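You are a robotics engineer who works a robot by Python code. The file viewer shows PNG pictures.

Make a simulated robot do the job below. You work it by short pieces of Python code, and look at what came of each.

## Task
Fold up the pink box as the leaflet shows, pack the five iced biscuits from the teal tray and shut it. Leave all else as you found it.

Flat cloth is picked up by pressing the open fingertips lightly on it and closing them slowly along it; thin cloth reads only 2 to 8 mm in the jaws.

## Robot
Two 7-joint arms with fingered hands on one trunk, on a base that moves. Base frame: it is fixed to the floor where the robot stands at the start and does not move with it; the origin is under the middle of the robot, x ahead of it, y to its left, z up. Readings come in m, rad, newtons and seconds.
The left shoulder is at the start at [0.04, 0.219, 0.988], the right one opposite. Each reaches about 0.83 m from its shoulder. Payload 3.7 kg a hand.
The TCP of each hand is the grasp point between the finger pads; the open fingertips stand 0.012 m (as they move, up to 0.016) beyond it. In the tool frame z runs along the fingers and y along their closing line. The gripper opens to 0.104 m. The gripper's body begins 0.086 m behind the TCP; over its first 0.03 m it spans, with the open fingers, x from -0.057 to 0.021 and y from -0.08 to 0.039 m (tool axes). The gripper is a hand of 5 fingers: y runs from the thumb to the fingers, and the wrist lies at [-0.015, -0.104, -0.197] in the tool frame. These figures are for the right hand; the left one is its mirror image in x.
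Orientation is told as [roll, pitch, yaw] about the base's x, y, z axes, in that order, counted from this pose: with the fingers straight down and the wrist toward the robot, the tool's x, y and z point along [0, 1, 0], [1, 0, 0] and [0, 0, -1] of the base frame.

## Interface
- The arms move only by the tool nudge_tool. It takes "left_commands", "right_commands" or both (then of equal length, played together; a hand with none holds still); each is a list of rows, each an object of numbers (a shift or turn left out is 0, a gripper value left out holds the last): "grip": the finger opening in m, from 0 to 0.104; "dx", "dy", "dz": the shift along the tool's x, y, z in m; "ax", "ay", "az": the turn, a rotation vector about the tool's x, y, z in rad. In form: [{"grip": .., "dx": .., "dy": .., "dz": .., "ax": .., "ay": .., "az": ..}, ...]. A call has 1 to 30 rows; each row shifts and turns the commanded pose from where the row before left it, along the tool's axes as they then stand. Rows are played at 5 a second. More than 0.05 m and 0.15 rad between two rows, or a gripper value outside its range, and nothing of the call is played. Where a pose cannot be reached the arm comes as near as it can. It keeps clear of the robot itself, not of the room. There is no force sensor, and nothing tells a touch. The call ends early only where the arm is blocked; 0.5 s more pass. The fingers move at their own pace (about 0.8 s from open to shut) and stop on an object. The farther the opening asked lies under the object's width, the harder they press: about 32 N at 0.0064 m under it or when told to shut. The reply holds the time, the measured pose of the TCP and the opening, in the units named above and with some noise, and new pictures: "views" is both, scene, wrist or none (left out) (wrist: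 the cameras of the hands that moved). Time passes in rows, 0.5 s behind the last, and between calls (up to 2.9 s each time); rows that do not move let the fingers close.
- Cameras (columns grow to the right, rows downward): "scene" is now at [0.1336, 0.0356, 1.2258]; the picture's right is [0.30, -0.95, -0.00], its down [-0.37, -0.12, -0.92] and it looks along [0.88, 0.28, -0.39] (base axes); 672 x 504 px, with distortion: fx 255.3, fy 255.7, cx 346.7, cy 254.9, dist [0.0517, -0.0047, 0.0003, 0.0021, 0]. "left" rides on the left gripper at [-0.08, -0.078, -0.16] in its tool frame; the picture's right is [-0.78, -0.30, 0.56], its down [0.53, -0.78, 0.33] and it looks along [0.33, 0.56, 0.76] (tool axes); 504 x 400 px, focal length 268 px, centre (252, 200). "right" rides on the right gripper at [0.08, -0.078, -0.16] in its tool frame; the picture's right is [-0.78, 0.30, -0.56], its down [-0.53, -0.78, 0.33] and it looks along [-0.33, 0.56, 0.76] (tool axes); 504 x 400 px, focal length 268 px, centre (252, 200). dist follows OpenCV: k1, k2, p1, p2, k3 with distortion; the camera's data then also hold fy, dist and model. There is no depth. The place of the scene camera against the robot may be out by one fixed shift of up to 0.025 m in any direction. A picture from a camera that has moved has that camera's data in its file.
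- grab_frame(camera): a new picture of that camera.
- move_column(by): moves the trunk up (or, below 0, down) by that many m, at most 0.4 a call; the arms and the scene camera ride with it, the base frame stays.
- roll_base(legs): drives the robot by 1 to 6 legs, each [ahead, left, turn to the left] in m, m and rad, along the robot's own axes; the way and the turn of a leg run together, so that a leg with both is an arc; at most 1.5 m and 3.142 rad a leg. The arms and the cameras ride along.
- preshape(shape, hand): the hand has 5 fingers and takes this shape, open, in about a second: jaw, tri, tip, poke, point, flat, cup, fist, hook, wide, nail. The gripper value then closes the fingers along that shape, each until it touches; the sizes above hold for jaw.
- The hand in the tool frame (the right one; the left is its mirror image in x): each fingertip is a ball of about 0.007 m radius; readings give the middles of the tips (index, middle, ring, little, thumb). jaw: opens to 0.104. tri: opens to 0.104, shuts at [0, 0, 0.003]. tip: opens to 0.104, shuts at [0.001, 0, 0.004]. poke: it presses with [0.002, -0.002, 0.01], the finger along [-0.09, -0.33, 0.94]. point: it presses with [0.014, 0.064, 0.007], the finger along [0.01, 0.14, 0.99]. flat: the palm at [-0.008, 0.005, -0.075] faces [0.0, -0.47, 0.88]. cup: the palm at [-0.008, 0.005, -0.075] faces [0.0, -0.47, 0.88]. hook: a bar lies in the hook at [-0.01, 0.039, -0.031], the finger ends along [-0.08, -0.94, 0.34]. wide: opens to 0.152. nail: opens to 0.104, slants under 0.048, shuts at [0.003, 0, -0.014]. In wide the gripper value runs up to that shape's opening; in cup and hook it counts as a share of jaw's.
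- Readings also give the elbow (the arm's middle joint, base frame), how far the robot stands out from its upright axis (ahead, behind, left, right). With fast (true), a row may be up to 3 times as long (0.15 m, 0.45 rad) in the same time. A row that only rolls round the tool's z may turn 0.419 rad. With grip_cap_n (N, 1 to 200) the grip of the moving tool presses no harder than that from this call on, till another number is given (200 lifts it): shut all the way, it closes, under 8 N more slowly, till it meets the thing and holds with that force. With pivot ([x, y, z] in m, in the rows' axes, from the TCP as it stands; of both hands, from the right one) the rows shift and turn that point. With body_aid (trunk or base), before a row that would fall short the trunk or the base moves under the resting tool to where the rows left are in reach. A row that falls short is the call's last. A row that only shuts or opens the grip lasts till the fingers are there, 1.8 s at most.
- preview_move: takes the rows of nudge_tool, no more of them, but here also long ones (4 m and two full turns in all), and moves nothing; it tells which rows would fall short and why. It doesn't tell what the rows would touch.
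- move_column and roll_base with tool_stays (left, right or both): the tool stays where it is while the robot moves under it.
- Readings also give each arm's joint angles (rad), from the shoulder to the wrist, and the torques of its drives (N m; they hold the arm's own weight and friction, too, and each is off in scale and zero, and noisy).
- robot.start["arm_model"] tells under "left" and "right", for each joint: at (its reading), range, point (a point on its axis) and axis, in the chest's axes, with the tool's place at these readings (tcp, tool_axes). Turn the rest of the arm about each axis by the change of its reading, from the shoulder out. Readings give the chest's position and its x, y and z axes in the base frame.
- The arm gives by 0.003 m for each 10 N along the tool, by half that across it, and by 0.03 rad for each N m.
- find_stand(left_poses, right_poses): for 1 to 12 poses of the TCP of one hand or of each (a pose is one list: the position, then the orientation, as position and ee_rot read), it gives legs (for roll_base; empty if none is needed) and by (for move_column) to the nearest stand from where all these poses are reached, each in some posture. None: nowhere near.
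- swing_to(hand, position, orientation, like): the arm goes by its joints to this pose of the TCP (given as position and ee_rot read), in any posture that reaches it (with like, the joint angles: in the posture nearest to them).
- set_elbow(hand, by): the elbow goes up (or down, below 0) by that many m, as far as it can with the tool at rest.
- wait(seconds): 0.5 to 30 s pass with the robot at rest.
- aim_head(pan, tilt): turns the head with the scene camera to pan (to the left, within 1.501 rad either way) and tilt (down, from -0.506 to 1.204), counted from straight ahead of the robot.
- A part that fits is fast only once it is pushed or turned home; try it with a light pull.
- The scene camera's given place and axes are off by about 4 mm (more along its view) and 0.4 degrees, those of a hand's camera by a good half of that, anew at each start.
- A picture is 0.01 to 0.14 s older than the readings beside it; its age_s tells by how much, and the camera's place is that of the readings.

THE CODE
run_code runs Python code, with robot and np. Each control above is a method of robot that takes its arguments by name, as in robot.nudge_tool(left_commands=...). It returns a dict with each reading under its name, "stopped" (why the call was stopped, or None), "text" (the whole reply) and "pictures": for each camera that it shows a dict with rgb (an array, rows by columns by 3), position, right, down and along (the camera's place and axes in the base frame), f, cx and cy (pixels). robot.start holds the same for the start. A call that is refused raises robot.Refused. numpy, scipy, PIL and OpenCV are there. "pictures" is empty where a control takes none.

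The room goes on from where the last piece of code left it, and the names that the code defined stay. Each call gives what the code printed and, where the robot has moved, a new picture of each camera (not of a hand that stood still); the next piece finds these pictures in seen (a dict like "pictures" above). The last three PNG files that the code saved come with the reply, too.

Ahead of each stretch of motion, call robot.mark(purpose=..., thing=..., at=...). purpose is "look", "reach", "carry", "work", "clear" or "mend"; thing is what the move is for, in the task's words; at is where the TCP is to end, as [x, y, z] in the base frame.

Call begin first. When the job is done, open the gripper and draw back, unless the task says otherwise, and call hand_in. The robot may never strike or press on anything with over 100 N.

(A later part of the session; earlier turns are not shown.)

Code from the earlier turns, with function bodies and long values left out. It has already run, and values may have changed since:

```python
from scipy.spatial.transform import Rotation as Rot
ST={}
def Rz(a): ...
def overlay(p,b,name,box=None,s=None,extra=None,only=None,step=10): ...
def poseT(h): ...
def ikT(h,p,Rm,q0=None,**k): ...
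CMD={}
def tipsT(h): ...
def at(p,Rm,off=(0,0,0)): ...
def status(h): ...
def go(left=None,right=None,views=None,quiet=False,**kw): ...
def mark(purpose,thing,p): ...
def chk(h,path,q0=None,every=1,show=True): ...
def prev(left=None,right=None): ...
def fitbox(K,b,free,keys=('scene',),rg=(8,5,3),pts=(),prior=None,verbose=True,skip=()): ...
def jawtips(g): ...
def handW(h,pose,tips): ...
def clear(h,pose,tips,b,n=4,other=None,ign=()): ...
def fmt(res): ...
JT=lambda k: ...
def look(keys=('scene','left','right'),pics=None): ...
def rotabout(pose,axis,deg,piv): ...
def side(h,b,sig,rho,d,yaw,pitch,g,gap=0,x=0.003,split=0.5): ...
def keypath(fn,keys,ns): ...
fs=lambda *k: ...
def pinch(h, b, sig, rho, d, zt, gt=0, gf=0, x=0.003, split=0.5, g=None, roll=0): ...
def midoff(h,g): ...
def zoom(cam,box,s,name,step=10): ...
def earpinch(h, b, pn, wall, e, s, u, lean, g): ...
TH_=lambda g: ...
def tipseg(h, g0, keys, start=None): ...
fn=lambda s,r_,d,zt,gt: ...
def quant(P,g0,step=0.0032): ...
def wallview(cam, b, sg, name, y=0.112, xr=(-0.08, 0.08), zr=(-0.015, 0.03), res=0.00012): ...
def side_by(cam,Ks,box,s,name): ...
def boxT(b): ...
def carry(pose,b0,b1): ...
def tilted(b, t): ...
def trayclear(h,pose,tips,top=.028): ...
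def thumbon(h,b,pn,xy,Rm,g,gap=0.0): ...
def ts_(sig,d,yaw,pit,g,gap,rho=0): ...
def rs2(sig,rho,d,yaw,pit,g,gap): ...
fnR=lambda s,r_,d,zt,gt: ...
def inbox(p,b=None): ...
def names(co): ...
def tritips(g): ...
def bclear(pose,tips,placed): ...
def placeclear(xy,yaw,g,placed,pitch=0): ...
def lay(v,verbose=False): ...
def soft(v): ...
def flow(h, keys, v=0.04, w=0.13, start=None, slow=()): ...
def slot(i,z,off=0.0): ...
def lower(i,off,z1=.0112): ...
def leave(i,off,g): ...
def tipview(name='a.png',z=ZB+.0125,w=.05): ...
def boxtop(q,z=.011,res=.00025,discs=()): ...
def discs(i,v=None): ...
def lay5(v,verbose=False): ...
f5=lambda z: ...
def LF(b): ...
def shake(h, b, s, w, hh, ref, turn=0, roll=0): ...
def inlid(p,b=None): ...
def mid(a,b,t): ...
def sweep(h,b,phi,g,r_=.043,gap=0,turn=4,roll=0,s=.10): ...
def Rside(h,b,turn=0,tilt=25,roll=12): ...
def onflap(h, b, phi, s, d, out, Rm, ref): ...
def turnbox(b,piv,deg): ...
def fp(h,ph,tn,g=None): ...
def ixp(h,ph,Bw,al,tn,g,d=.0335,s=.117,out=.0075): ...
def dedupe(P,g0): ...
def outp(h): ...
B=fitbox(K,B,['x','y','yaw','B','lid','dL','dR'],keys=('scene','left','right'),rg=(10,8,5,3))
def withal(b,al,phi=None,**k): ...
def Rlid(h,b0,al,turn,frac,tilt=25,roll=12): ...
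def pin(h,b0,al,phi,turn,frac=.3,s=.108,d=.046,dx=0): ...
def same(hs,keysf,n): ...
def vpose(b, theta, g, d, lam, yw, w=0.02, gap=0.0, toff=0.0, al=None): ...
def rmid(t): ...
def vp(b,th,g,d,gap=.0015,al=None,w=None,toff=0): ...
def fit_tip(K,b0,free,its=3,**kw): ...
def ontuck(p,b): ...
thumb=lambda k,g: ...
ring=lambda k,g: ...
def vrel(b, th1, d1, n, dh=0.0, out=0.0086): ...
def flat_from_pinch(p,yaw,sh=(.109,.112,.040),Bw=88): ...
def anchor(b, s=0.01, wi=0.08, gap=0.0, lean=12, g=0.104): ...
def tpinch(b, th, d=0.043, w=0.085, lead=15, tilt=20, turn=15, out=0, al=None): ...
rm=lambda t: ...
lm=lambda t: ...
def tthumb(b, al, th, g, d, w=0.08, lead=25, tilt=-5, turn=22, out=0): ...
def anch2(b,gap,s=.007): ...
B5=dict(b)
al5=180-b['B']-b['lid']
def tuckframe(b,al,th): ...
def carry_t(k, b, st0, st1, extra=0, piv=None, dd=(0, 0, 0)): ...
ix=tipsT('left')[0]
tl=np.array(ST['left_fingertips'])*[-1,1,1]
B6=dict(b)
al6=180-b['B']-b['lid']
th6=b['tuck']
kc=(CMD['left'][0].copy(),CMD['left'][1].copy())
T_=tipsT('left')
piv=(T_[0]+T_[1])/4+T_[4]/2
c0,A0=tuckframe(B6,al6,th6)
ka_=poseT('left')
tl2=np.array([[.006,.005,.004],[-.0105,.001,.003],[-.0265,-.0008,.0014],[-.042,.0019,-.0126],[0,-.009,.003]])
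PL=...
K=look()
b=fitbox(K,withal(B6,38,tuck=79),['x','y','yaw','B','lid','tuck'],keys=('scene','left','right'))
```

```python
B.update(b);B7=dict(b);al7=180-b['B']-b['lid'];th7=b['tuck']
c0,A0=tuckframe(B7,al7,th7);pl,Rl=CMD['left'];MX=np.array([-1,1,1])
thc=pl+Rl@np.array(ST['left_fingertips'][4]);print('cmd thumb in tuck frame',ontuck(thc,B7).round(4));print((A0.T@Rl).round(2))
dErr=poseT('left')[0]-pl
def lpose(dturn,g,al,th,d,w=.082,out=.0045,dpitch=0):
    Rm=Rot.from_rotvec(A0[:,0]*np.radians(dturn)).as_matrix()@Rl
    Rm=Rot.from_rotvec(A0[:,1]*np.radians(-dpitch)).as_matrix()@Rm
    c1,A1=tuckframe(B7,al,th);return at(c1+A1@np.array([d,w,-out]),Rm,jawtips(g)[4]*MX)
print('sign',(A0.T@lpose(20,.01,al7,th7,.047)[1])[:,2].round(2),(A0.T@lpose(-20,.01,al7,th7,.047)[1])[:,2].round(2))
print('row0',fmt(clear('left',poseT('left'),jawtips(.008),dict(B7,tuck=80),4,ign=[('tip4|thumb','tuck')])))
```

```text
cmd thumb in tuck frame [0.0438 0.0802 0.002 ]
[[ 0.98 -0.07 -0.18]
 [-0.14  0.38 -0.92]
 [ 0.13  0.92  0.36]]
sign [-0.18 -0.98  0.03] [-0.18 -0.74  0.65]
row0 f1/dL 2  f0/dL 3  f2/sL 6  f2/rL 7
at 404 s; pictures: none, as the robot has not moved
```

```python
seq=[(-7,.008,.084),(-15,.012,.086),(-23,.017,.087),(-31,.024,.087),(-39,.032,.086),(-46,.042,.085),(-51,.052,.084)]
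PL=[];gl=.008
for dt,g,w in seq:
    k=lpose(dt,g,al7,79,.046,w=w,out=.0055);PL.append((k[0]-np.array([-.0017,.0012,0])*0,k[1],g if g!=gl else None));gl=g
    ka_=(k[0]+dErr,k[1]);bb=dict(B7,tuck=79)
    tp=ka_[0]+(jawtips(g)*MX)@k[1].T
    print(dt,g,'index',ontuck(tp[0],bb).round(3),'thumb',ontuck(tp[4],bb).round(3),fmt(clear('left',ka_,jawtips(g),bb,4,ign=[('tip4|thumb','tuck')])))
chk('left',PL,every=2);prev(PL,None)
for al,th,dp in((37,102,0),(28,102,0),(20,102,0),(20,102,10),(20,102,-10)):
    k=lpose(-51,.052,al,th,.044,w=.082,out=.008,dpitch=dp);bb=withal(B7,al,tuck=th);q,ep,er,mg,el=ikT('left',*k,it=60)
    kr=anch2(bb,0,s=.045)
    print(al,th,dp,k[1][:,2].round(2),q.round(2),fmt(clear('left',k,jawtips(.052),bb,5,other=handW('right',kr,jawtips(.1)),ign=[('tip4','tuck')])))
    print('   right',fmt(clear('right',kr,jawtips(.1),bb,3,other=handW('left',k,jawtips(.052)),ign=[('tip[04]|thumb|f0','lid')])))
```

```text
-7 0.008 index [ 0.043  0.096 -0.012] thumb [0.05  0.085 0.008] tip0/tuck 5  f0/tuck 5  tip1/tuck 6  f1/tuck 11
-15 0.012 index [ 0.043  0.103 -0.013] thumb [0.05  0.087 0.008] tip0/tuck 6  f0/tuck 8  tip1/tuck 8  f0/dL 11
-23 0.017 index [ 0.043  0.11  -0.014] thumb [0.05  0.088 0.008] tip0/dL 8  tip0/tuck 8  tip1/tuck 11  f0/tuck 12
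-31 0.024 index [ 0.043  0.119 -0.015] thumb [0.05  0.088 0.008] tip0/dL 8  tip1/dL 13  tip0/tuck 13  tip1/tuck 17
-39 0.032 index [ 0.042  0.128 -0.015] thumb [0.05  0.087 0.008] tip0/dL 13  tip1/dL 16  tip0/tuck 20  tip2/sL 22
-46 0.042 index [ 0.041  0.138 -0.013] thumb [0.05  0.086 0.008] tip0/dL 22  tip1/dL 24  tip2/sL 28  tip0/tuck 28
-51 0.052 index [ 0.04   0.149 -0.011] thumb [0.05  0.085 0.008] tip0/dL 31  tip1/dL 33  tip2/sL 36  tip2/rL 37
0 [-0.212  0.156  0.947] [ 0.49  1.32 -0.89  2.18  1.11 -0.46  2.1 ] err 0.000 0.00 mg 0.33 [-0.54  0.51  1.11]
2 [-0.209  0.164  0.947] [ 0.29  1.2  -0.63  2.34  0.61 -0.86  2.44] err 0.000 0.00 mg 0.17 [-0.55  0.5   1.07]
4 [-0.207  0.171  0.948] [ 0.19  0.91 -0.49  2.45  0.29 -1.36  2.35] err 0.000 0.00 mg 0.07 [-0.54  0.45  0.99]
6 [-0.205  0.18   0.949] [ 0.16  0.67 -0.48  2.47 -0.01 -1.62  2.18] err 0.000 0.00 mg 0.04 [-0.54  0.39  0.94]
every row is in reach
left fingertips at the last pose, as now bent (base frame): [[0.532, 0.246, 0.952], [0.519, 0.246, 0.94], [0.509, 0.248, 0.928], [0.49, 0.256, 0.923], [0.524, 0.234, 0.95]]
37 102 0 [ 0.62 -0.47 -0.63] [ 0.18  0.65 -0.51  2.42 -0.03 -1.59  2.19] thumb/tuck 9  tip1/dL 23  tip0/dL 24  tip2/sL 27  tip2/rL 27
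   right tip1/lid 11  f1/lid 20  tip2/lid 26
28 102 0 [ 0.62 -0.47 -0.63] [ 0.08  0.63 -0.49  2.39 -0.1  -1.5   2.17] thumb/tuck 9  tip1/sL 18  tip1/rL 19  tip2/sL 20  tip2/rL 21
   right tip1/lid 9  f1/lid 20  tip2/lid 22
20 102 0 [ 0.62 -0.47 -0.63] [ 0.    0.6  -0.47  2.36 -0.15 -1.42  2.16] tip4/F 2  thumb/F 7  thumb/tuck 8  tip0/sL 17  tip1/sL 17
   right tip1/lid 7  tip2/lid 19  f1/lid 19
20 102 10 [ 0.71 -0.5  -0.49] [-0.19  0.49 -0.36  2.33 -0.33 -1.13  2.15] tip4/F 2  thumb/F 6  thumb/tuck 9  tip1/sL 17  tip0/sL 17
   right tip1/lid 7  tip2/lid 19  f1/lid 19
20 102 -10 [ 0.5  -0.44 -0.74] [ 0.25  0.71 -0.63  2.34  0.08 -1.65  2.24] tip4/F 2  thumb/tuck 7  thumb/F 9  tip0/sL 17  tip1/sL 17
   right tip1/lid 7  tip2/lid 19  f1/lid 19
at 406 s; pictures: scene
```

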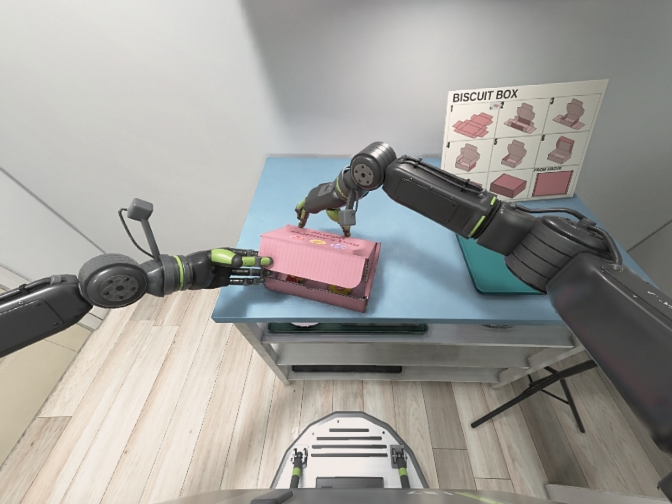

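```python
seq=[(-7,.008,.082,79),(-15,.012,.083,79),(-23,.017,.084,79),(-30,.024,.084,79),(-37,.032,.083,80),(-42,.042,.082,83),(-45,.050,.081,88)]
PL=[(pl,Rl,.008)];gl=.008
for dt,g,w,th in seq:
    k=lpose(dt,g,al7,th,.0435,w=w,out=.0055);PL.append((k[0],k[1],g if g!=gl else None));gl=g
    print(dt,fmt(clear('left',(k[0]+dErr,k[1]),jawtips(g),dict(B7,tuck=th),3,ign=[('tip4|thumb','tuck')])))
mark('work','tuck flap of the lid',PL[-1][0])
r=go(left=PL);status('right')
K=look();b=fitbox(K,withal(B7,37,tuck=87),['x','y','yaw','B','lid','tuck'],keys=('scene','left','right'))
print(180-b['B']-b['lid']);print(inlid(tipsT('right'),b).round(4)[[0,4]]);print(np.array([ontuck(t,b) for t in tipsT('left')]).round(4))
overlay(K['scene'],b,'ov_s.png');overlay(K['left'],b,'ov_l.png',only=('lid','tuck','dL','sL','rL','F'))
```

```text
-7 f0/tuck 5  tip0/tuck 5  tip1/tuck 6
-15 f0/tuck 6  tip0/tuck 6  tip1/tuck 8
-23 tip0/tuck 8  tip0/dL 8  f0/tuck 10
-30 tip0/dL 5  tip1/dL 11  tip0/tuck 12
-37 tip0/dL 8  tip1/dL 12  tip0/tuck 18
-42 tip0/dL 14  tip1/dL 15  tip2/sL 21
-45 tip1/dL 20  tip0/dL 20  tip2/sL 24
t 408.2 chest z 1.1871
left p [-0.202   0.1759  0.9436] err [-3.5333  2.5711  0.3067] rot [-0.2  0.1 -0.7] grip 0.0571 
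  q [0.508, 1.038, -0.899, 2.452, 0.202, -1.419, 2.606] tq [6.88, 6.03, 4.5, 1.76, -0.89, 0.42, 0.34] 
  tips [[-0.0058, 0.0322, 0.004], [0.0111, 0.0317, 0.0038], [0.0265, 0.0331, 0.0], [0.0423, 0.0333, -0.0123], [-0.0006, -0.0429, 0.0021]]
right p [-0.0854  0.0472  0.9039] err [1.7003 0.6782 0.7475] rot [-0.2  0.1 -0.2] grip 0.0938 
  q [1.19, 0.22, -1.243, 1.292, 1.234, -1.019, -0.37] tq [14.53, -2.9, 6.41, 4.08, 1.0, 0.5, -0.15] 
  tips [[0.0058, 0.0597, 0.0019], [-0.0106, 0.0595, 0.0047], [-0.0273, 0.0596, -0.0009], [-0.0425, 0.0565, -0.0191], [-0.0005, -0.0566, 0.001]]
fit {'x': (-0.1655, 0.0002), 'y': (0.0486, 0.0003), 'yaw': (-15.5, 0.1), 'B': (88.1, 0.2), 'lid': (55.8, 0.3), 'tuck': (77.2, 2.8)} {'scene': 180, 'left': 72, 'right': 49} 0.63
36.12127867945611
[[ 0.0114  0.0798 -0.0059]
 [ 0.0081 -0.0366 -0.0089]]
[[ 0.0353  0.1409 -0.0243]
 [ 0.0521  0.1405 -0.0263]
 [ 0.0678  0.1432 -0.0256]
 [ 0.0851  0.1482 -0.0168]
 [ 0.0447  0.0727  0.0063]]
at 408 s; pictures: scene, left, ov_s.png, ov_l.png
```

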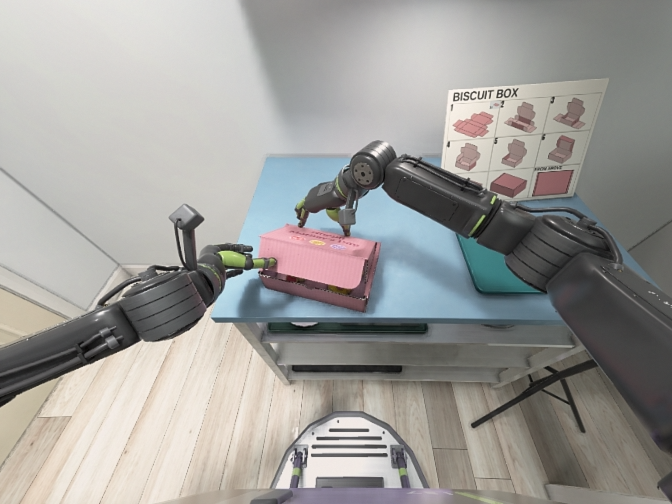

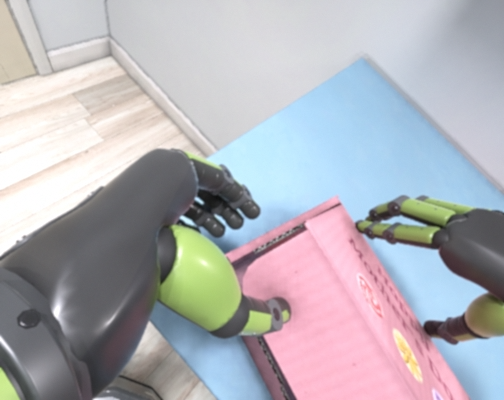

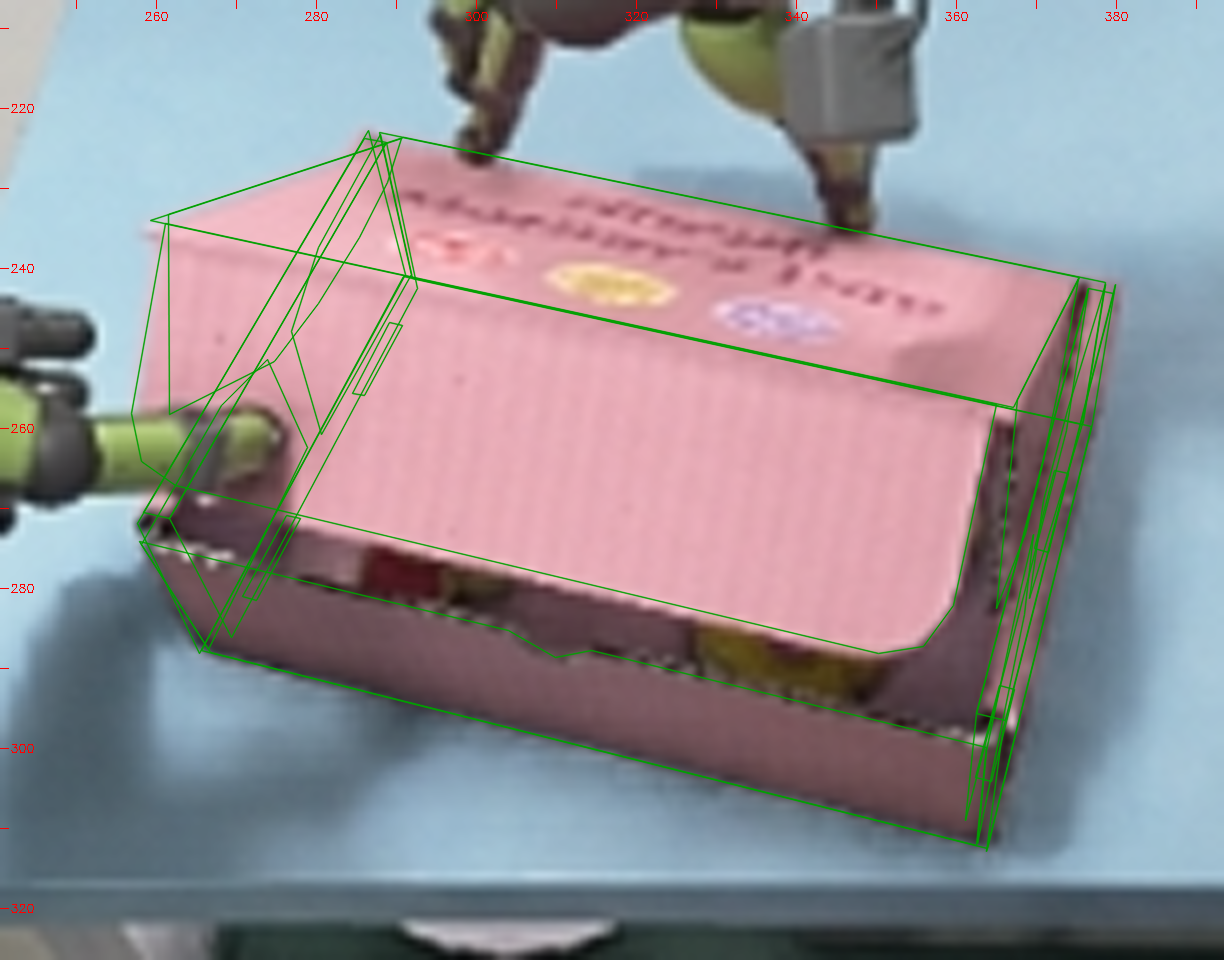

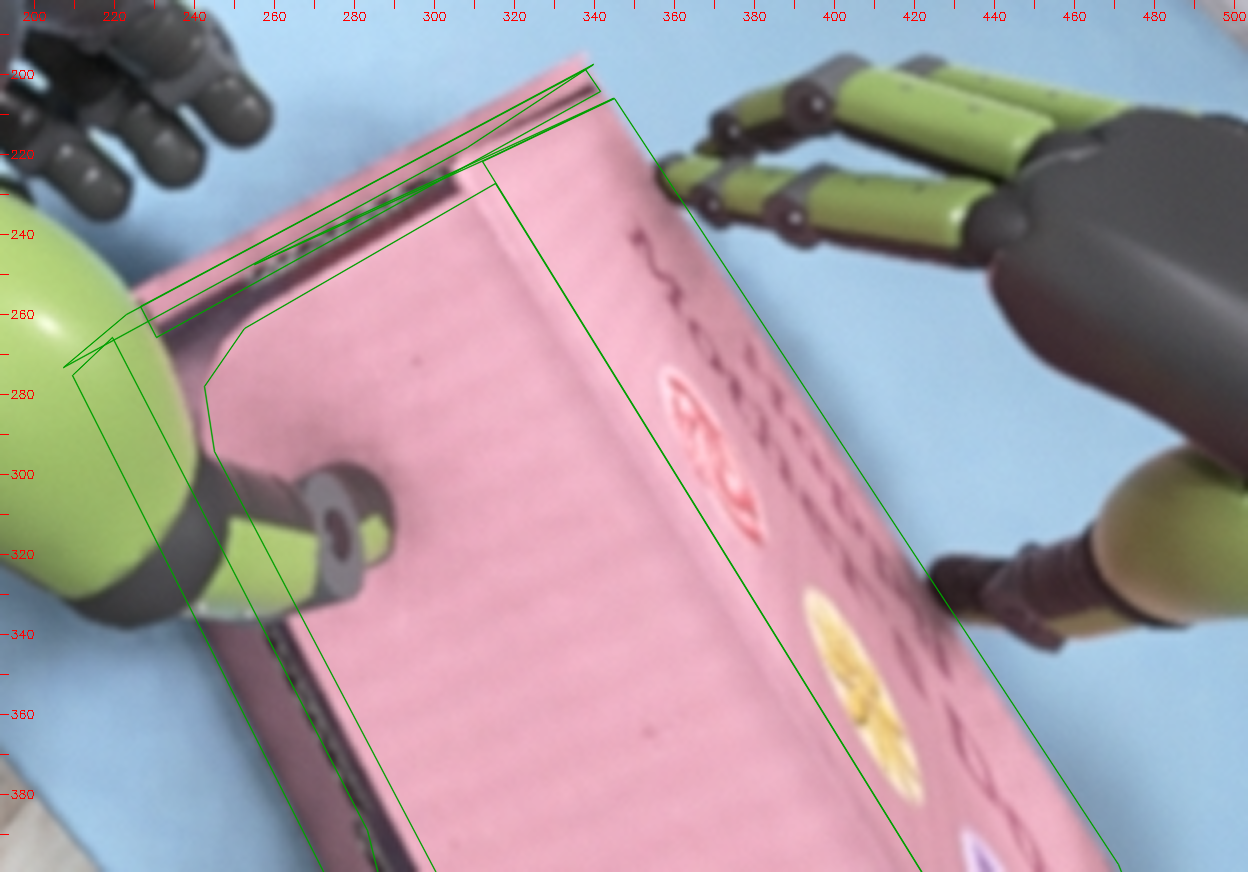

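```python
B.update(b);B8=dict(b);al8=180-b['B']-b['lid'];th8=b['tuck']
def tpt(b,al,th,d,w,out):
    c1,A1=tuckframe(b,al,th);return c1+A1@np.array([d,w,-out])
t0=tipsT('left')[4];q0=ontuck(t0,B8);pl,Rl=CMD['left']
PL=[]
for al,th,d in((35.8,84,.0443),(35.3,91,.0437),(34.5,98,.043),(33,104,.0425),(31,106,.0425),(29,106,.0425)):
    PL.append((pl+tpt(B8,al,th,d,q0[1],q0[2])-t0,Rl,None))
    print(al,th,fmt(clear('left',(PL[-1][0]+poseT('left')[0]-pl,Rl),np.array(ST['left_fingertips'])*MX,withal(B8,al,tuck=th),3,ign=[('tip4','tuck')])))
mark('work','tuck flap of the lid',PL[-1][0])
r=go(left=PL);status('right')
K=look();b=fitbox(K,withal(B8,29,tuck=103),['x','y','yaw','B','lid','tuck'],keys=('scene','left','right'))
print(180-b['B']-b['lid']);print(inlid(tipsT('right'),b).round(4)[[0,4]]);print(np.array([ontuck(t,b) for t in tipsT('left')]).round(4))
overlay(K['scene'],b,'ov_s.png');overlay(K['left'],b,'ov_l.png',only=('lid','tuck','dL','sL','rL','F'));zoom('left',(200,180,420,400),4,'z1.png')
```

```text
35.8 84 thumb/tuck 8  tip1/dL 18  tip0/dL 19
35.3 91 thumb/tuck 7  tip1/dL 17  tip2/sL 18
34.5 98 thumb/tuck 7  tip2/sL 16  tip2/rL 17
33 104 thumb/tuck 7  tip2/sL 15  tip2/rL 16
31 106 thumb/tuck 6  tip1/sL 13  tip1/rL 14
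29 106 thumb/tuck 6  tip1/sL 12  tip1/rL 13
t 410.2 chest z 1.1871
left p [-0.1913  0.1708  0.9114] err [-4.4907  0.6849 -0.8265] rot [ 0.  -0.2 -0.4] grip 0.0524 
  q [0.461, 0.986, -0.934, 2.361, 0.112, -1.354, 2.608] tq [6.44, 6.93, 4.79, 1.46, -1.09, -0.04, 0.39] 
  tips [[-0.0058, 0.0322, 0.004], [0.0111, 0.0317, 0.0038], [0.0265, 0.0331, 0.0], [0.0423, 0.0333, -0.0123], [0.0005, -0.0374, 0.0029]]
right p [-0.0858  0.0456  0.9034] err [ 1.3163 -0.875   0.2475] rot [-0.4  0.2 -0.2] grip 0.0938 
  q [1.19, 0.218, -1.244, 1.29, 1.234, -1.019, -0.37] tq [14.98, -2.54, 6.67, 3.82, 0.94, 0.54, -0.17] 
  tips [[0.0058, 0.0597, 0.0019], [-0.0106, 0.0595, 0.0047], [-0.0273, 0.0596, -0.0009], [-0.0425, 0.0565, -0.0191], [-0.0005, -0.0566, 0.001]]
fit {'x': (-0.1653, 0.0002), 'y': (0.049, 0.0003), 'yaw': (-15.5, 0.1), 'B': (88.8, 0.2), 'lid': (57.4, 0.3), 'tuck': (105.5, 1.7)} {'scene': 179, 'left': 68, 'right': 49} 0.62
33.74741431022096
[[ 0.0101  0.0778 -0.0063]
 [ 0.0068 -0.0386 -0.0094]]
[[ 0.0634  0.1385 -0.0264]
 [ 0.0789  0.138  -0.0196]
 [ 0.0921  0.1407 -0.011 ]
 [ 0.1025  0.1456  0.0054]
 [ 0.0582  0.0749  0.002 ]]
at 410 s; pictures: scene, left, ov_s.png, ov_l.png, z1.png
```

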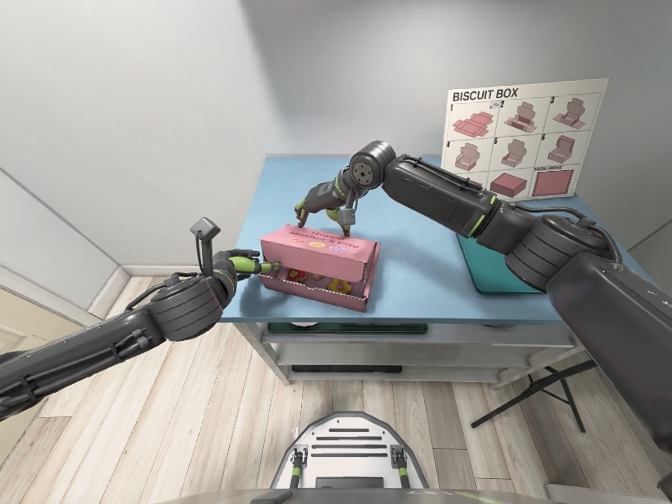

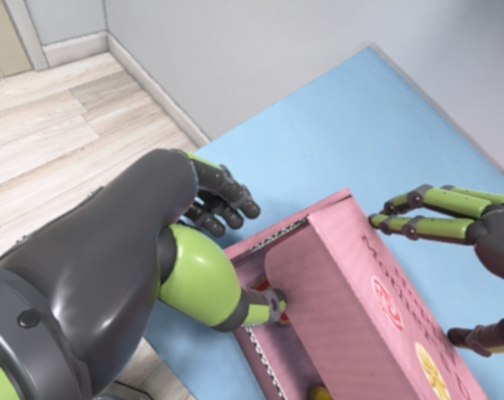

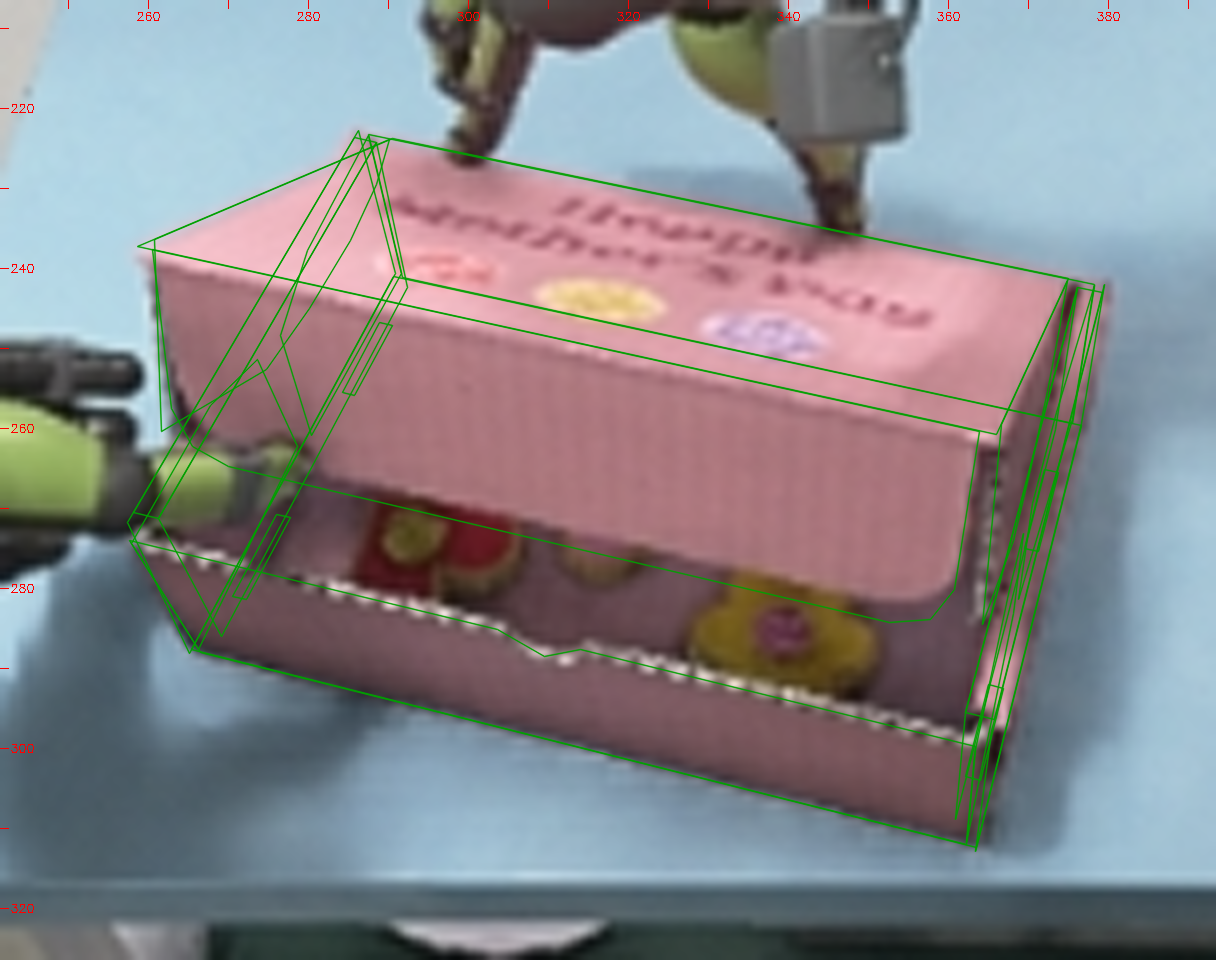

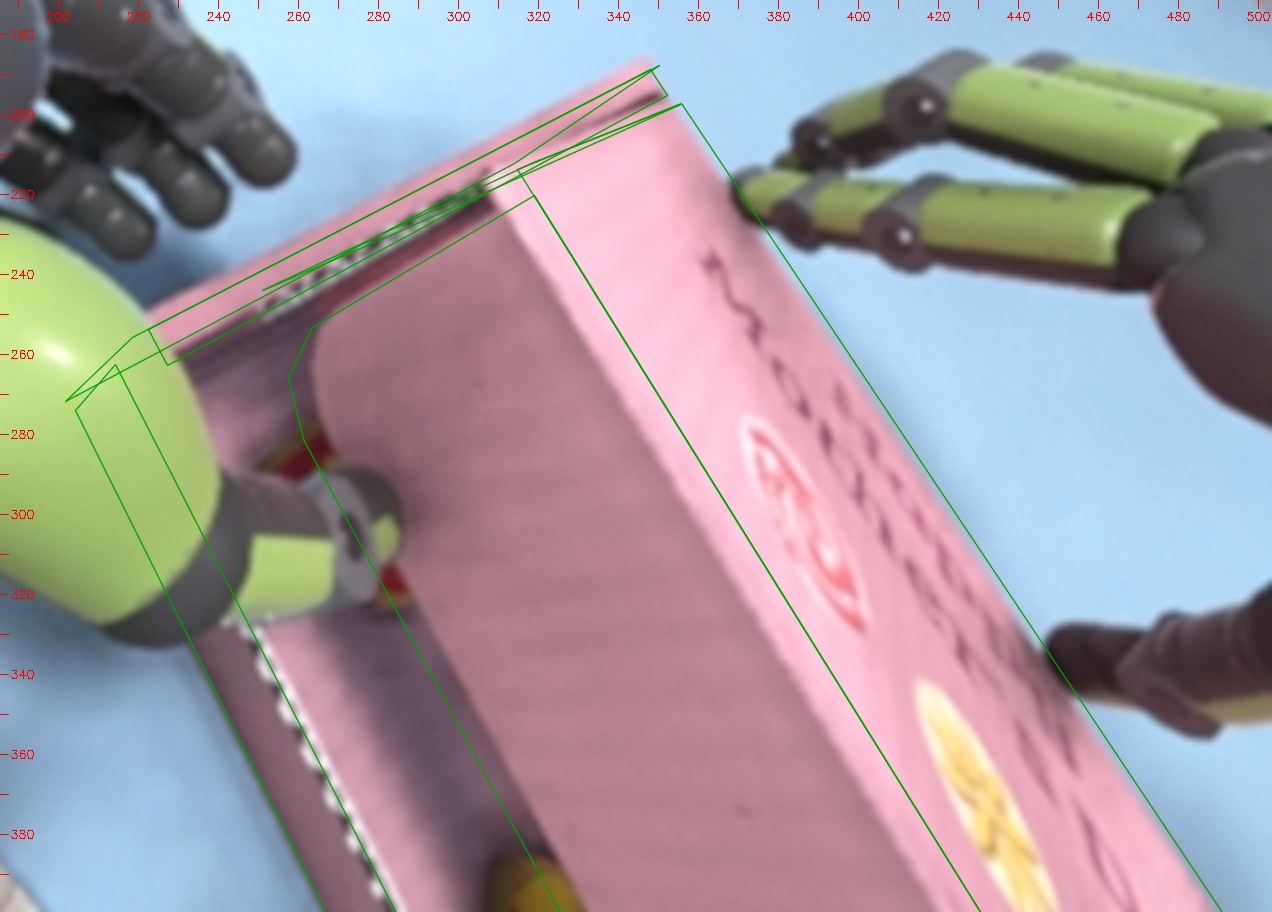

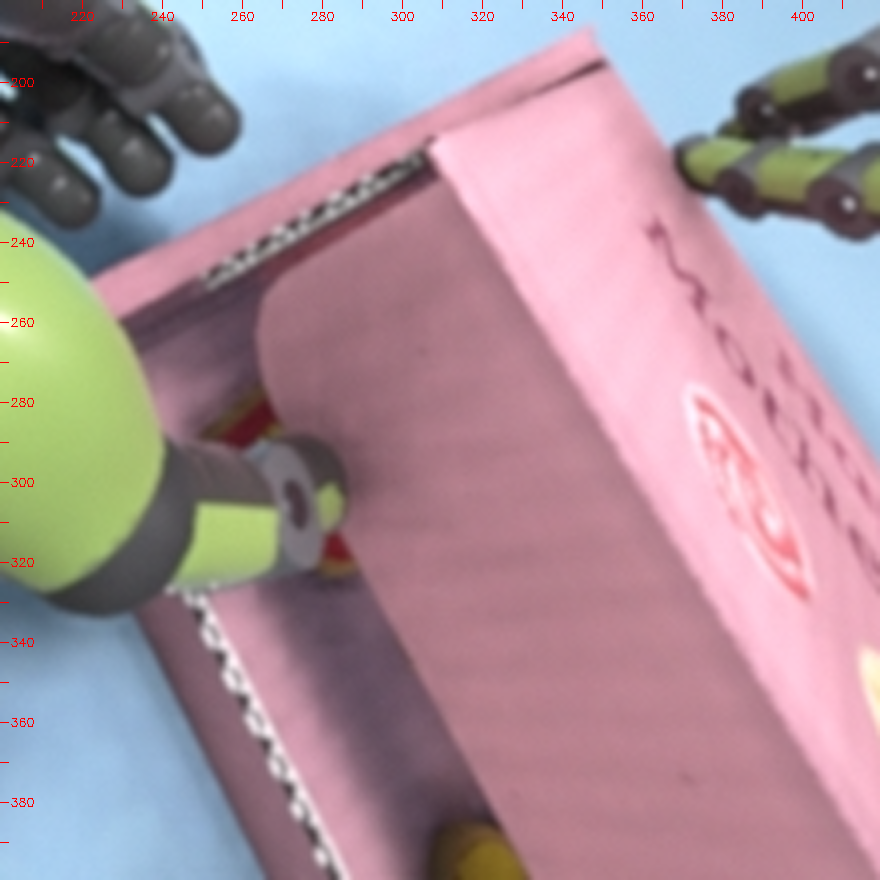

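```python
b=fitbox(K,dict(b,tuck=112,lid=b['lid']+1),['x','y','yaw','B','lid'],keys=('scene','left','right'),rg=(4,3))
overlay(K['scene'],b,'ov_s.png',only=('lid','tuck','F'));overlay(K['left'],b,'ov_l.png',only=('lid','tuck','dL','sL','rL','F'))
B.update(b);B9=dict(b);al9=180-b['B']-b['lid'];print(al9,ontuck(tipsT('left')[4],b).round(4),inbox(tipsT('left')[4],b))
o,A=LF(B9);S_,Y_,N_=A.T;pr,Rr=CMD['right'];TR=tipsT('right');ixr=TR[0];tr=np.array(ST['right_fingertips']);tl=np.array(ST['left_fingertips'])*MX
eR=poseT('right')[0]-pr;pLa=poseT('left')
def rswing(psi,roll,dal,lift=0):
    # about the index tip: thumb swung forward by psi in the lid's plane, hand rolled about the tip line, all turned down with the lid by dal
    u0=TR[4]-ixr;ax=np.cross(-Y_,S_);Q=Rot.from_rotvec(ax*np.radians(psi)).as_matrix();u=Q@u0;L=np.linalg.norm(u);u=u/L
    Q=Rot.from_rotvec(u*np.radians(roll)).as_matrix()@Q
    if lift:a2=np.cross(u,-N_);Q=Rot.from_rotvec(a2/np.linalg.norm(a2)*lift/L).as_matrix()@Q
    p=ixr+Q@(pr+eR-ixr);H=Rot.from_rotvec(np.cross(S_,N_)*np.radians(dal)).as_matrix()
    return (o+H@(p-o)-eR,H@Q@Rr,None)
for psi in(35,50):
  for roll in(-30,-15,0,15,30):
    s=''
    for dal in(0,15,33):
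        k=rswing(psi,roll,dal);bb=withal(B9,al9-dal);q,ep,er,mg,el=ikT('right',k[0],k[1],it=60)
        s+=' || z%s q4 %.2f q6 %.2f %s'%(k[1][:,2].round(1),q[3],q[5],fmt(clear('right',(k[0]+eR,k[1]),tr,bb,2,other=handW('left',pLa,tl) if dal<20 else None,ign=[('tip[04]|thumb|f0','lid|B|d.|e..')])))
    print(psi,roll,s)
```

```text
fit {'x': (-0.1653, 0.0002), 'y': (0.0492, 0.0003), 'yaw': (-15.4, 0.1), 'B': (88.8, 0.2), 'lid': (57.4, 0.3)} {'scene': 176, 'left': 68, 'right': 47} 0.61
33.72281983418536 [0.0576 0.0748 0.0085] [-0.0668  0.0748  0.0963]
35 -30  || z[-0.4 -0.  -0.9] q4 0.99 q6 -1.29 tip1/lid -0  tip1/B -0 || z[-0.2 -0.1 -1. ] q4 1.30 q6 -1.24 tip1/lid -0  tip1/B -0 || z[ 0.1 -0.2 -1. ] q4 1.54 q6 -1.28 tip1/lid -0  tip1/B -0
35 -15  || z[-0.2 -0.2 -0.9] q4 1.10 q6 -1.31 tip1/lid 3  tip1/B 4 || z[-0.  -0.3 -1. ] q4 1.36 q6 -1.32 tip1/lid 3  tip1/B 4 || z[ 0.3 -0.3 -0.9] q4 1.54 q6 -1.42 tip1/lid 3  tip1/B 4
35 0  || z[-0.1 -0.4 -0.9] q4 1.19 q6 -1.36 tip1/lid 7  tip1/B 7 || z[ 0.2 -0.4 -0.9] q4 1.40 q6 -1.42 tip1/lid 7  tip1/B 7 || z[ 0.4 -0.5 -0.8] q4 1.51 q6 -1.57 tip1/lid 7  tip1/B 8
35 15  || z[ 0.1 -0.5 -0.8] q4 1.27 q6 -1.43 tip1/lid 10  tip1/B 11 || z[ 0.3 -0.6 -0.7] q4 1.41 q6 -1.54 cam/other-wrist 4  tip1/lid 10 || z[ 0.5 -0.6 -0.6] q4 1.43 q6 -1.67 tip1/lid 10  tip1/B 11
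35 30  || z[ 0.3 -0.6 -0.7] q4 1.32 q6 -1.52 cam/other-wrist 12  tip1/lid 13 || z[ 0.5 -0.7 -0.6] q4 1.39 q6 -1.66 wrist/other-cam 5  tip1/lid 13 || z[ 0.6 -0.7 -0.3] q4 1.32 q6 -1.67 tip1/lid 13  palm/lid 14
50 -30  || z[-0.5 -0.  -0.9] q4 0.96 q6 -1.37 tip1/lid -1  tip1/B -1 || z[-0.2 -0.1 -1. ] q4 1.27 q6 -1.36 tip1/lid -1  tip1/B -1 || z[ 0.1 -0.2 -1. ] q4 1.49 q6 -1.44 tip1/lid -1  tip1/B -0
50 -15  || z[-0.3 -0.3 -0.9] q4 0.95 q6 -1.43 tip1/lid 3  tip1/B 3 || z[-0.1 -0.3 -0.9] q4 1.23 q6 -1.45 tip1/lid 3  tip1/B 4 || z[ 0.2 -0.4 -0.9] q4 1.41 q6 -1.58 tip1/lid 3  tip1/B 4
50 0  || z[-0.2 -0.5 -0.9] q4 0.94 q6 -1.49 tip1/lid 7  tip1/B 7 || z[ 0.  -0.5 -0.8] q4 1.18 q6 -1.56 tip1/lid 7  tip1/B 8 || z[ 0.3 -0.6 -0.8] q4 1.29 q6 -1.71 tip1/lid 7  tip1/B 8
50 15  || z[-0.  -0.6 -0.8] q4 0.94 q6 -1.57 tip1/lid 10  tip1/B 11 || z[ 0.2 -0.7 -0.7] q4 1.11 q6 -1.67 cam/other-palm -31  tip1/lid 10 || z[ 0.4 -0.7 -0.6] q4 1.13 q6 -1.81 tip1/lid 10  tip1/B 11
50 30  || z[ 0.2 -0.8 -0.6] q4 0.94 q6 -1.66 cam/other-palm -20  tip1/lid 13 || z[ 0.3 -0.8 -0.5] q4 1.02 q6 -1.78 cam/other-palm -27  tip1/lid 13 || z[ 0.4 -0.8 -0.3] q4 0.95 q6 -1.80 f0/rL 12  f0/iL 12
at 410 s; pictures: ov_s.png, ov_l.png
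```

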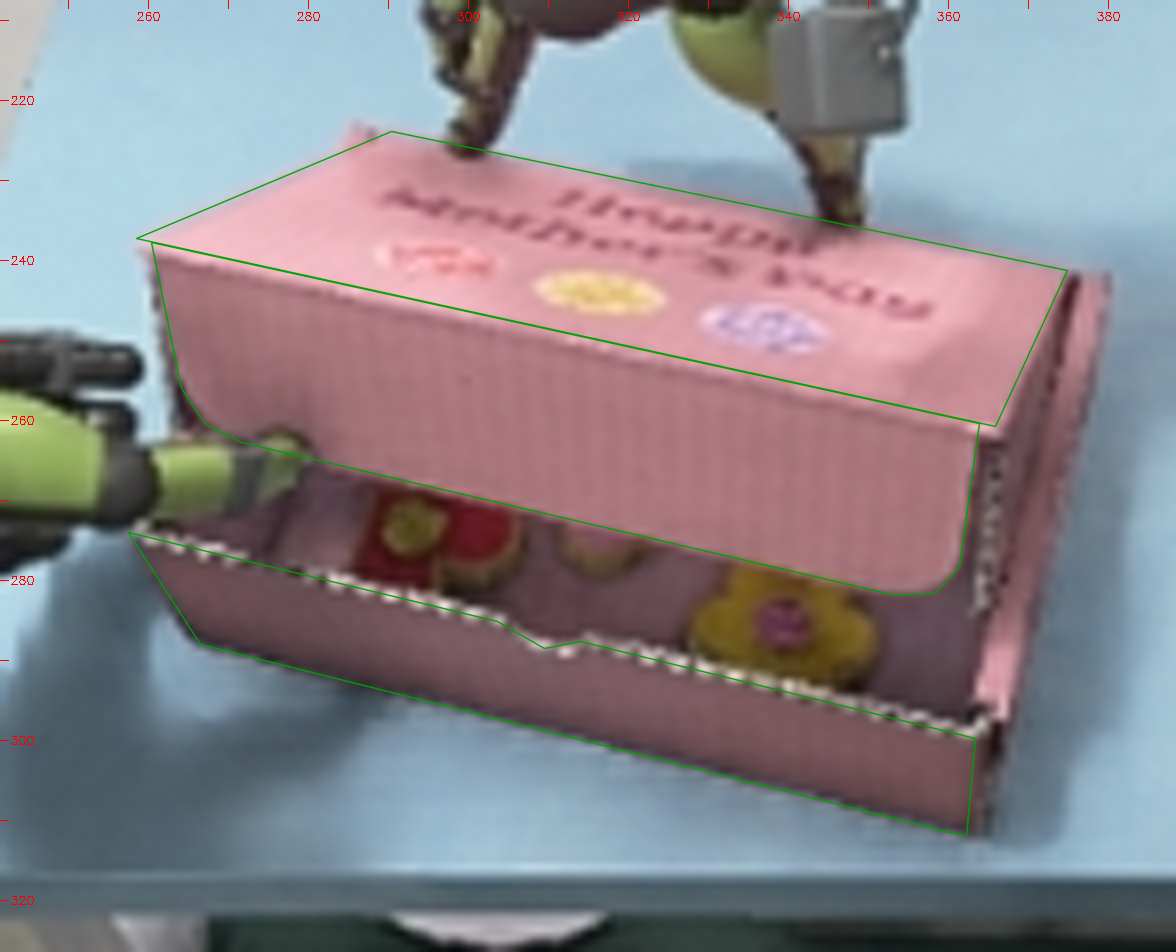

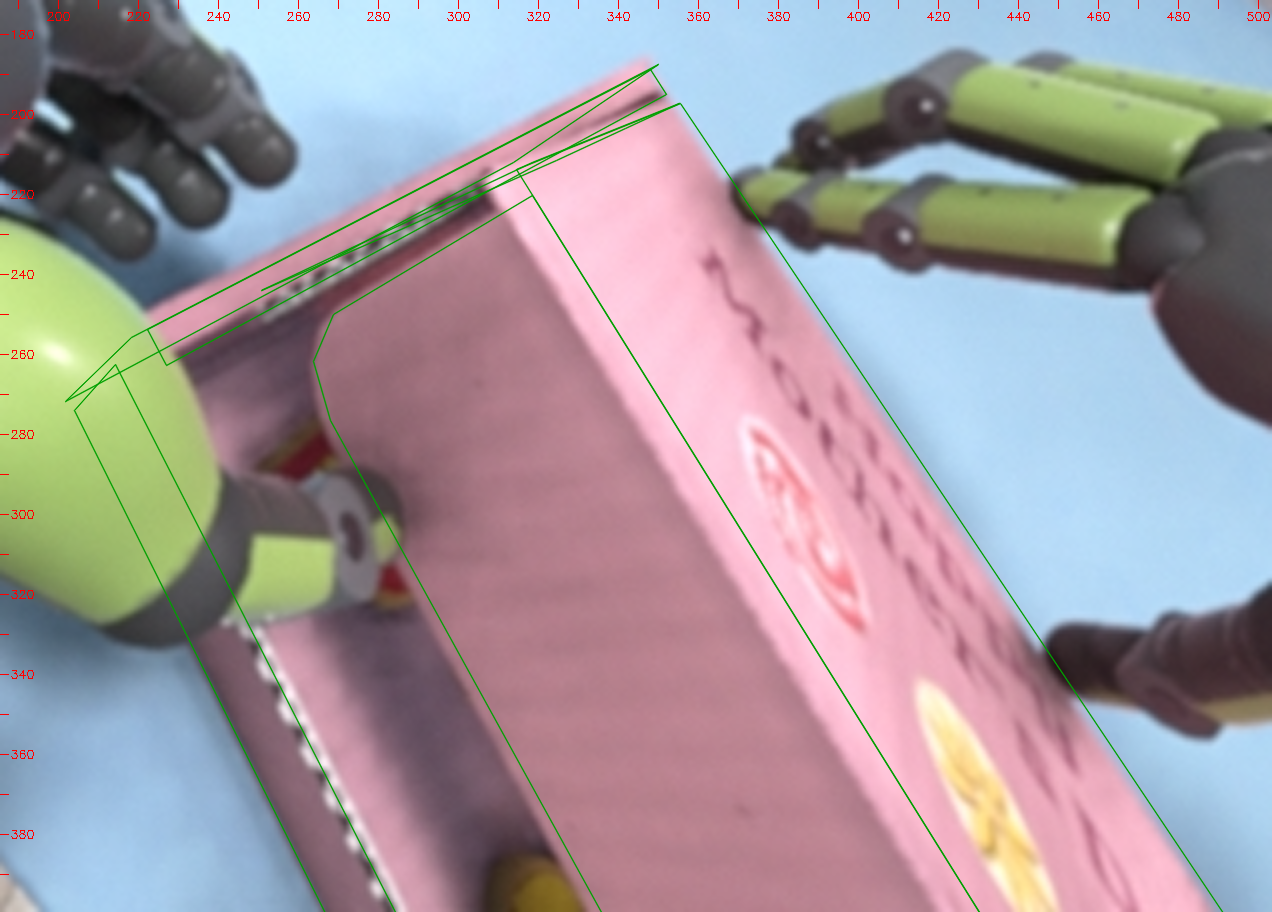

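```python
PSI,ROL=38,-21
PR=[rswing(PSI*u,ROL*u,dal,lift) for u,dal,lift in((.17,0,.003),(.35,0,.004),(.53,0,.004),(.70,0,.004),(.86,0,.003),(.97,1.5,.001),(1,4.5,0),(1,8,0))]
print([round(np.degrees(Rot.from_matrix(a[1].T@c[1]).magnitude()),1) for a,c in zip([CMD['right']]+PR[:-1],PR)])
for k,dal in zip(PR,(0,0,0,0,0,1.5,4.5,8)):print(fmt(clear('right',(k[0]+eR,k[1]),tr,withal(B9,al9-dal),3,other=handW('left',pLa,tl),ign=[('tip0|f0','lid|B|d.|e..')])),'|',fmt(clear('right',(k[0]+eR,k[1]),tr,withal(B9,al9-dal),1,other=handW('left',pLa,tl),ign=[('.*','(?!other).*')])))
prev(None,PR)
```

```text
[np.float64(7.6), np.float64(8.0), np.float64(8.0), np.float64(7.6), np.float64(7.1), np.float64(4.8), np.float64(3.1), np.float64(3.5)]
tip4/lid 3  tip1/lid 7  tip1/B 7 | f0/other-tip0 115
tip4/lid 4  tip1/lid 6  tip1/B 6 | f0/other-tip0 115
tip4/lid 4  tip1/lid 5  tip1/B 5 | cam/other-cam 107
tip1/lid 4  tip1/B 4  tip4/lid 4 | cam/other-cam 99
tip1/lid 3  tip1/B 3  tip4/lid 3 | cam/other-cam 96
tip4/lid 1  tip1/lid 2  tip1/B 2 | cam/other-cam 88
tip4/lid 0  tip1/lid 2  tip1/B 2 | cam/other-cam 76
tip4/lid 0  tip1/lid 2  tip1/B 2 | cam/other-cam 63
every row is in reach
right fingertips at the last pose, as now bent (base frame): [[0.67, 0.208, 0.9], [0.683, 0.197, 0.898], [0.696, 0.188, 0.902], [0.71, 0.18, 0.921], [0.606, 0.116, 0.932]]
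at 413 s; pictures: scene
```

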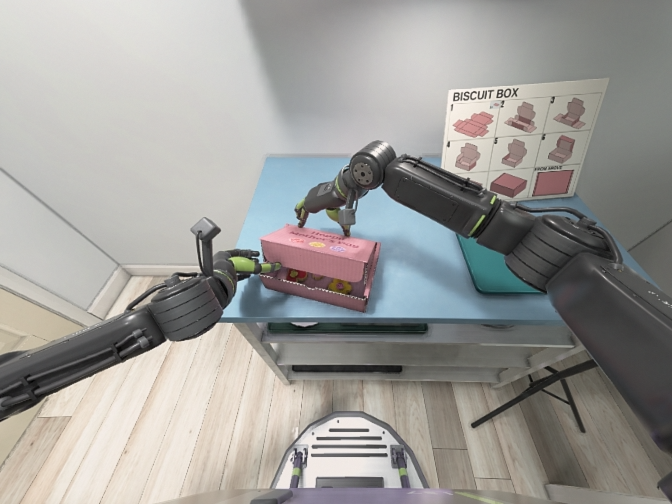

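```python
mark('work','lid of the pink box',PR[-1][0])
r=go(right=PR);status('left')
K=look();b=fitbox(K,withal(B9,28,tuck=112),['x','y','yaw','B','lid','tuck'],keys=('scene','left','right'))
print(180-b['B']-b['lid']);print(inlid(tipsT('right'),b).round(4));print(ontuck(tipsT('left')[4],b).round(4),inbox(tipsT('left')[4],b))
overlay(K['scene'],b,'ov_s.png',only=('lid','tuck','F'));overlay(K['left'],b,'ov_l.png',only=('lid','tuck','dL','sL','rL','F'))
```

```text
t 414.7 chest z 1.1881
right p [-0.1173  0.0674  0.9209] err [0.8086 1.4831 2.4771] rot [-0.2  0.3  0.3] grip 0.0978 
  q [1.328, 0.044, -1.351, 1.208, 1.105, -1.34, 0.454] tq [14.57, -3.3, 6.65, 2.76, 0.82, 0.35, -0.09] 
  tips [[0.007, 0.061, 0.0022], [-0.0106, 0.0595, 0.0047], [-0.0273, 0.0596, -0.0009], [-0.0425, 0.0565, -0.0191], [-0.0041, -0.0617, 0.0004]]
left p [-0.1917  0.1703  0.9112] err [-4.9259  0.1744 -1.0265] rot [ 0.3 -0.  -0.3] grip 0.0552 
  q [0.478, 0.988, -0.956, 2.358, 0.105, -1.36, 2.62] tq [8.22, 7.2, 5.44, 2.55, -1.23, 0.6, 0.49] 
  tips [[-0.0058, 0.0322, 0.004], [0.0111, 0.0317, 0.0038], [0.0265, 0.0331, 0.0], [0.0423, 0.0333, -0.0123], [0.002, -0.0382, 0.0032]]
fit {'x': (-0.167, 0.0002), 'y': (0.0503, 0.0002), 'yaw': (-17.1, 0.1), 'B': (90.1, 0.2), 'lid': (59.2, 0.4), 'tuck': (108.7, 1.2)} {'scene': 160, 'left': 63, 'right': 60} 0.58
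30.717470335006126
[[ 0.012   0.083  -0.0065]
 [-0.0005  0.0714 -0.0116]
 [-0.0104  0.0634 -0.0238]
 [-0.0128  0.0565 -0.0466]
 [ 0.0789 -0.0204 -0.0078]]
[0.0516 0.0707 0.0051] [-0.0681  0.0707  0.0949]
at 415 s; pictures: scene, right, ov_s.png, ov_l.png
```

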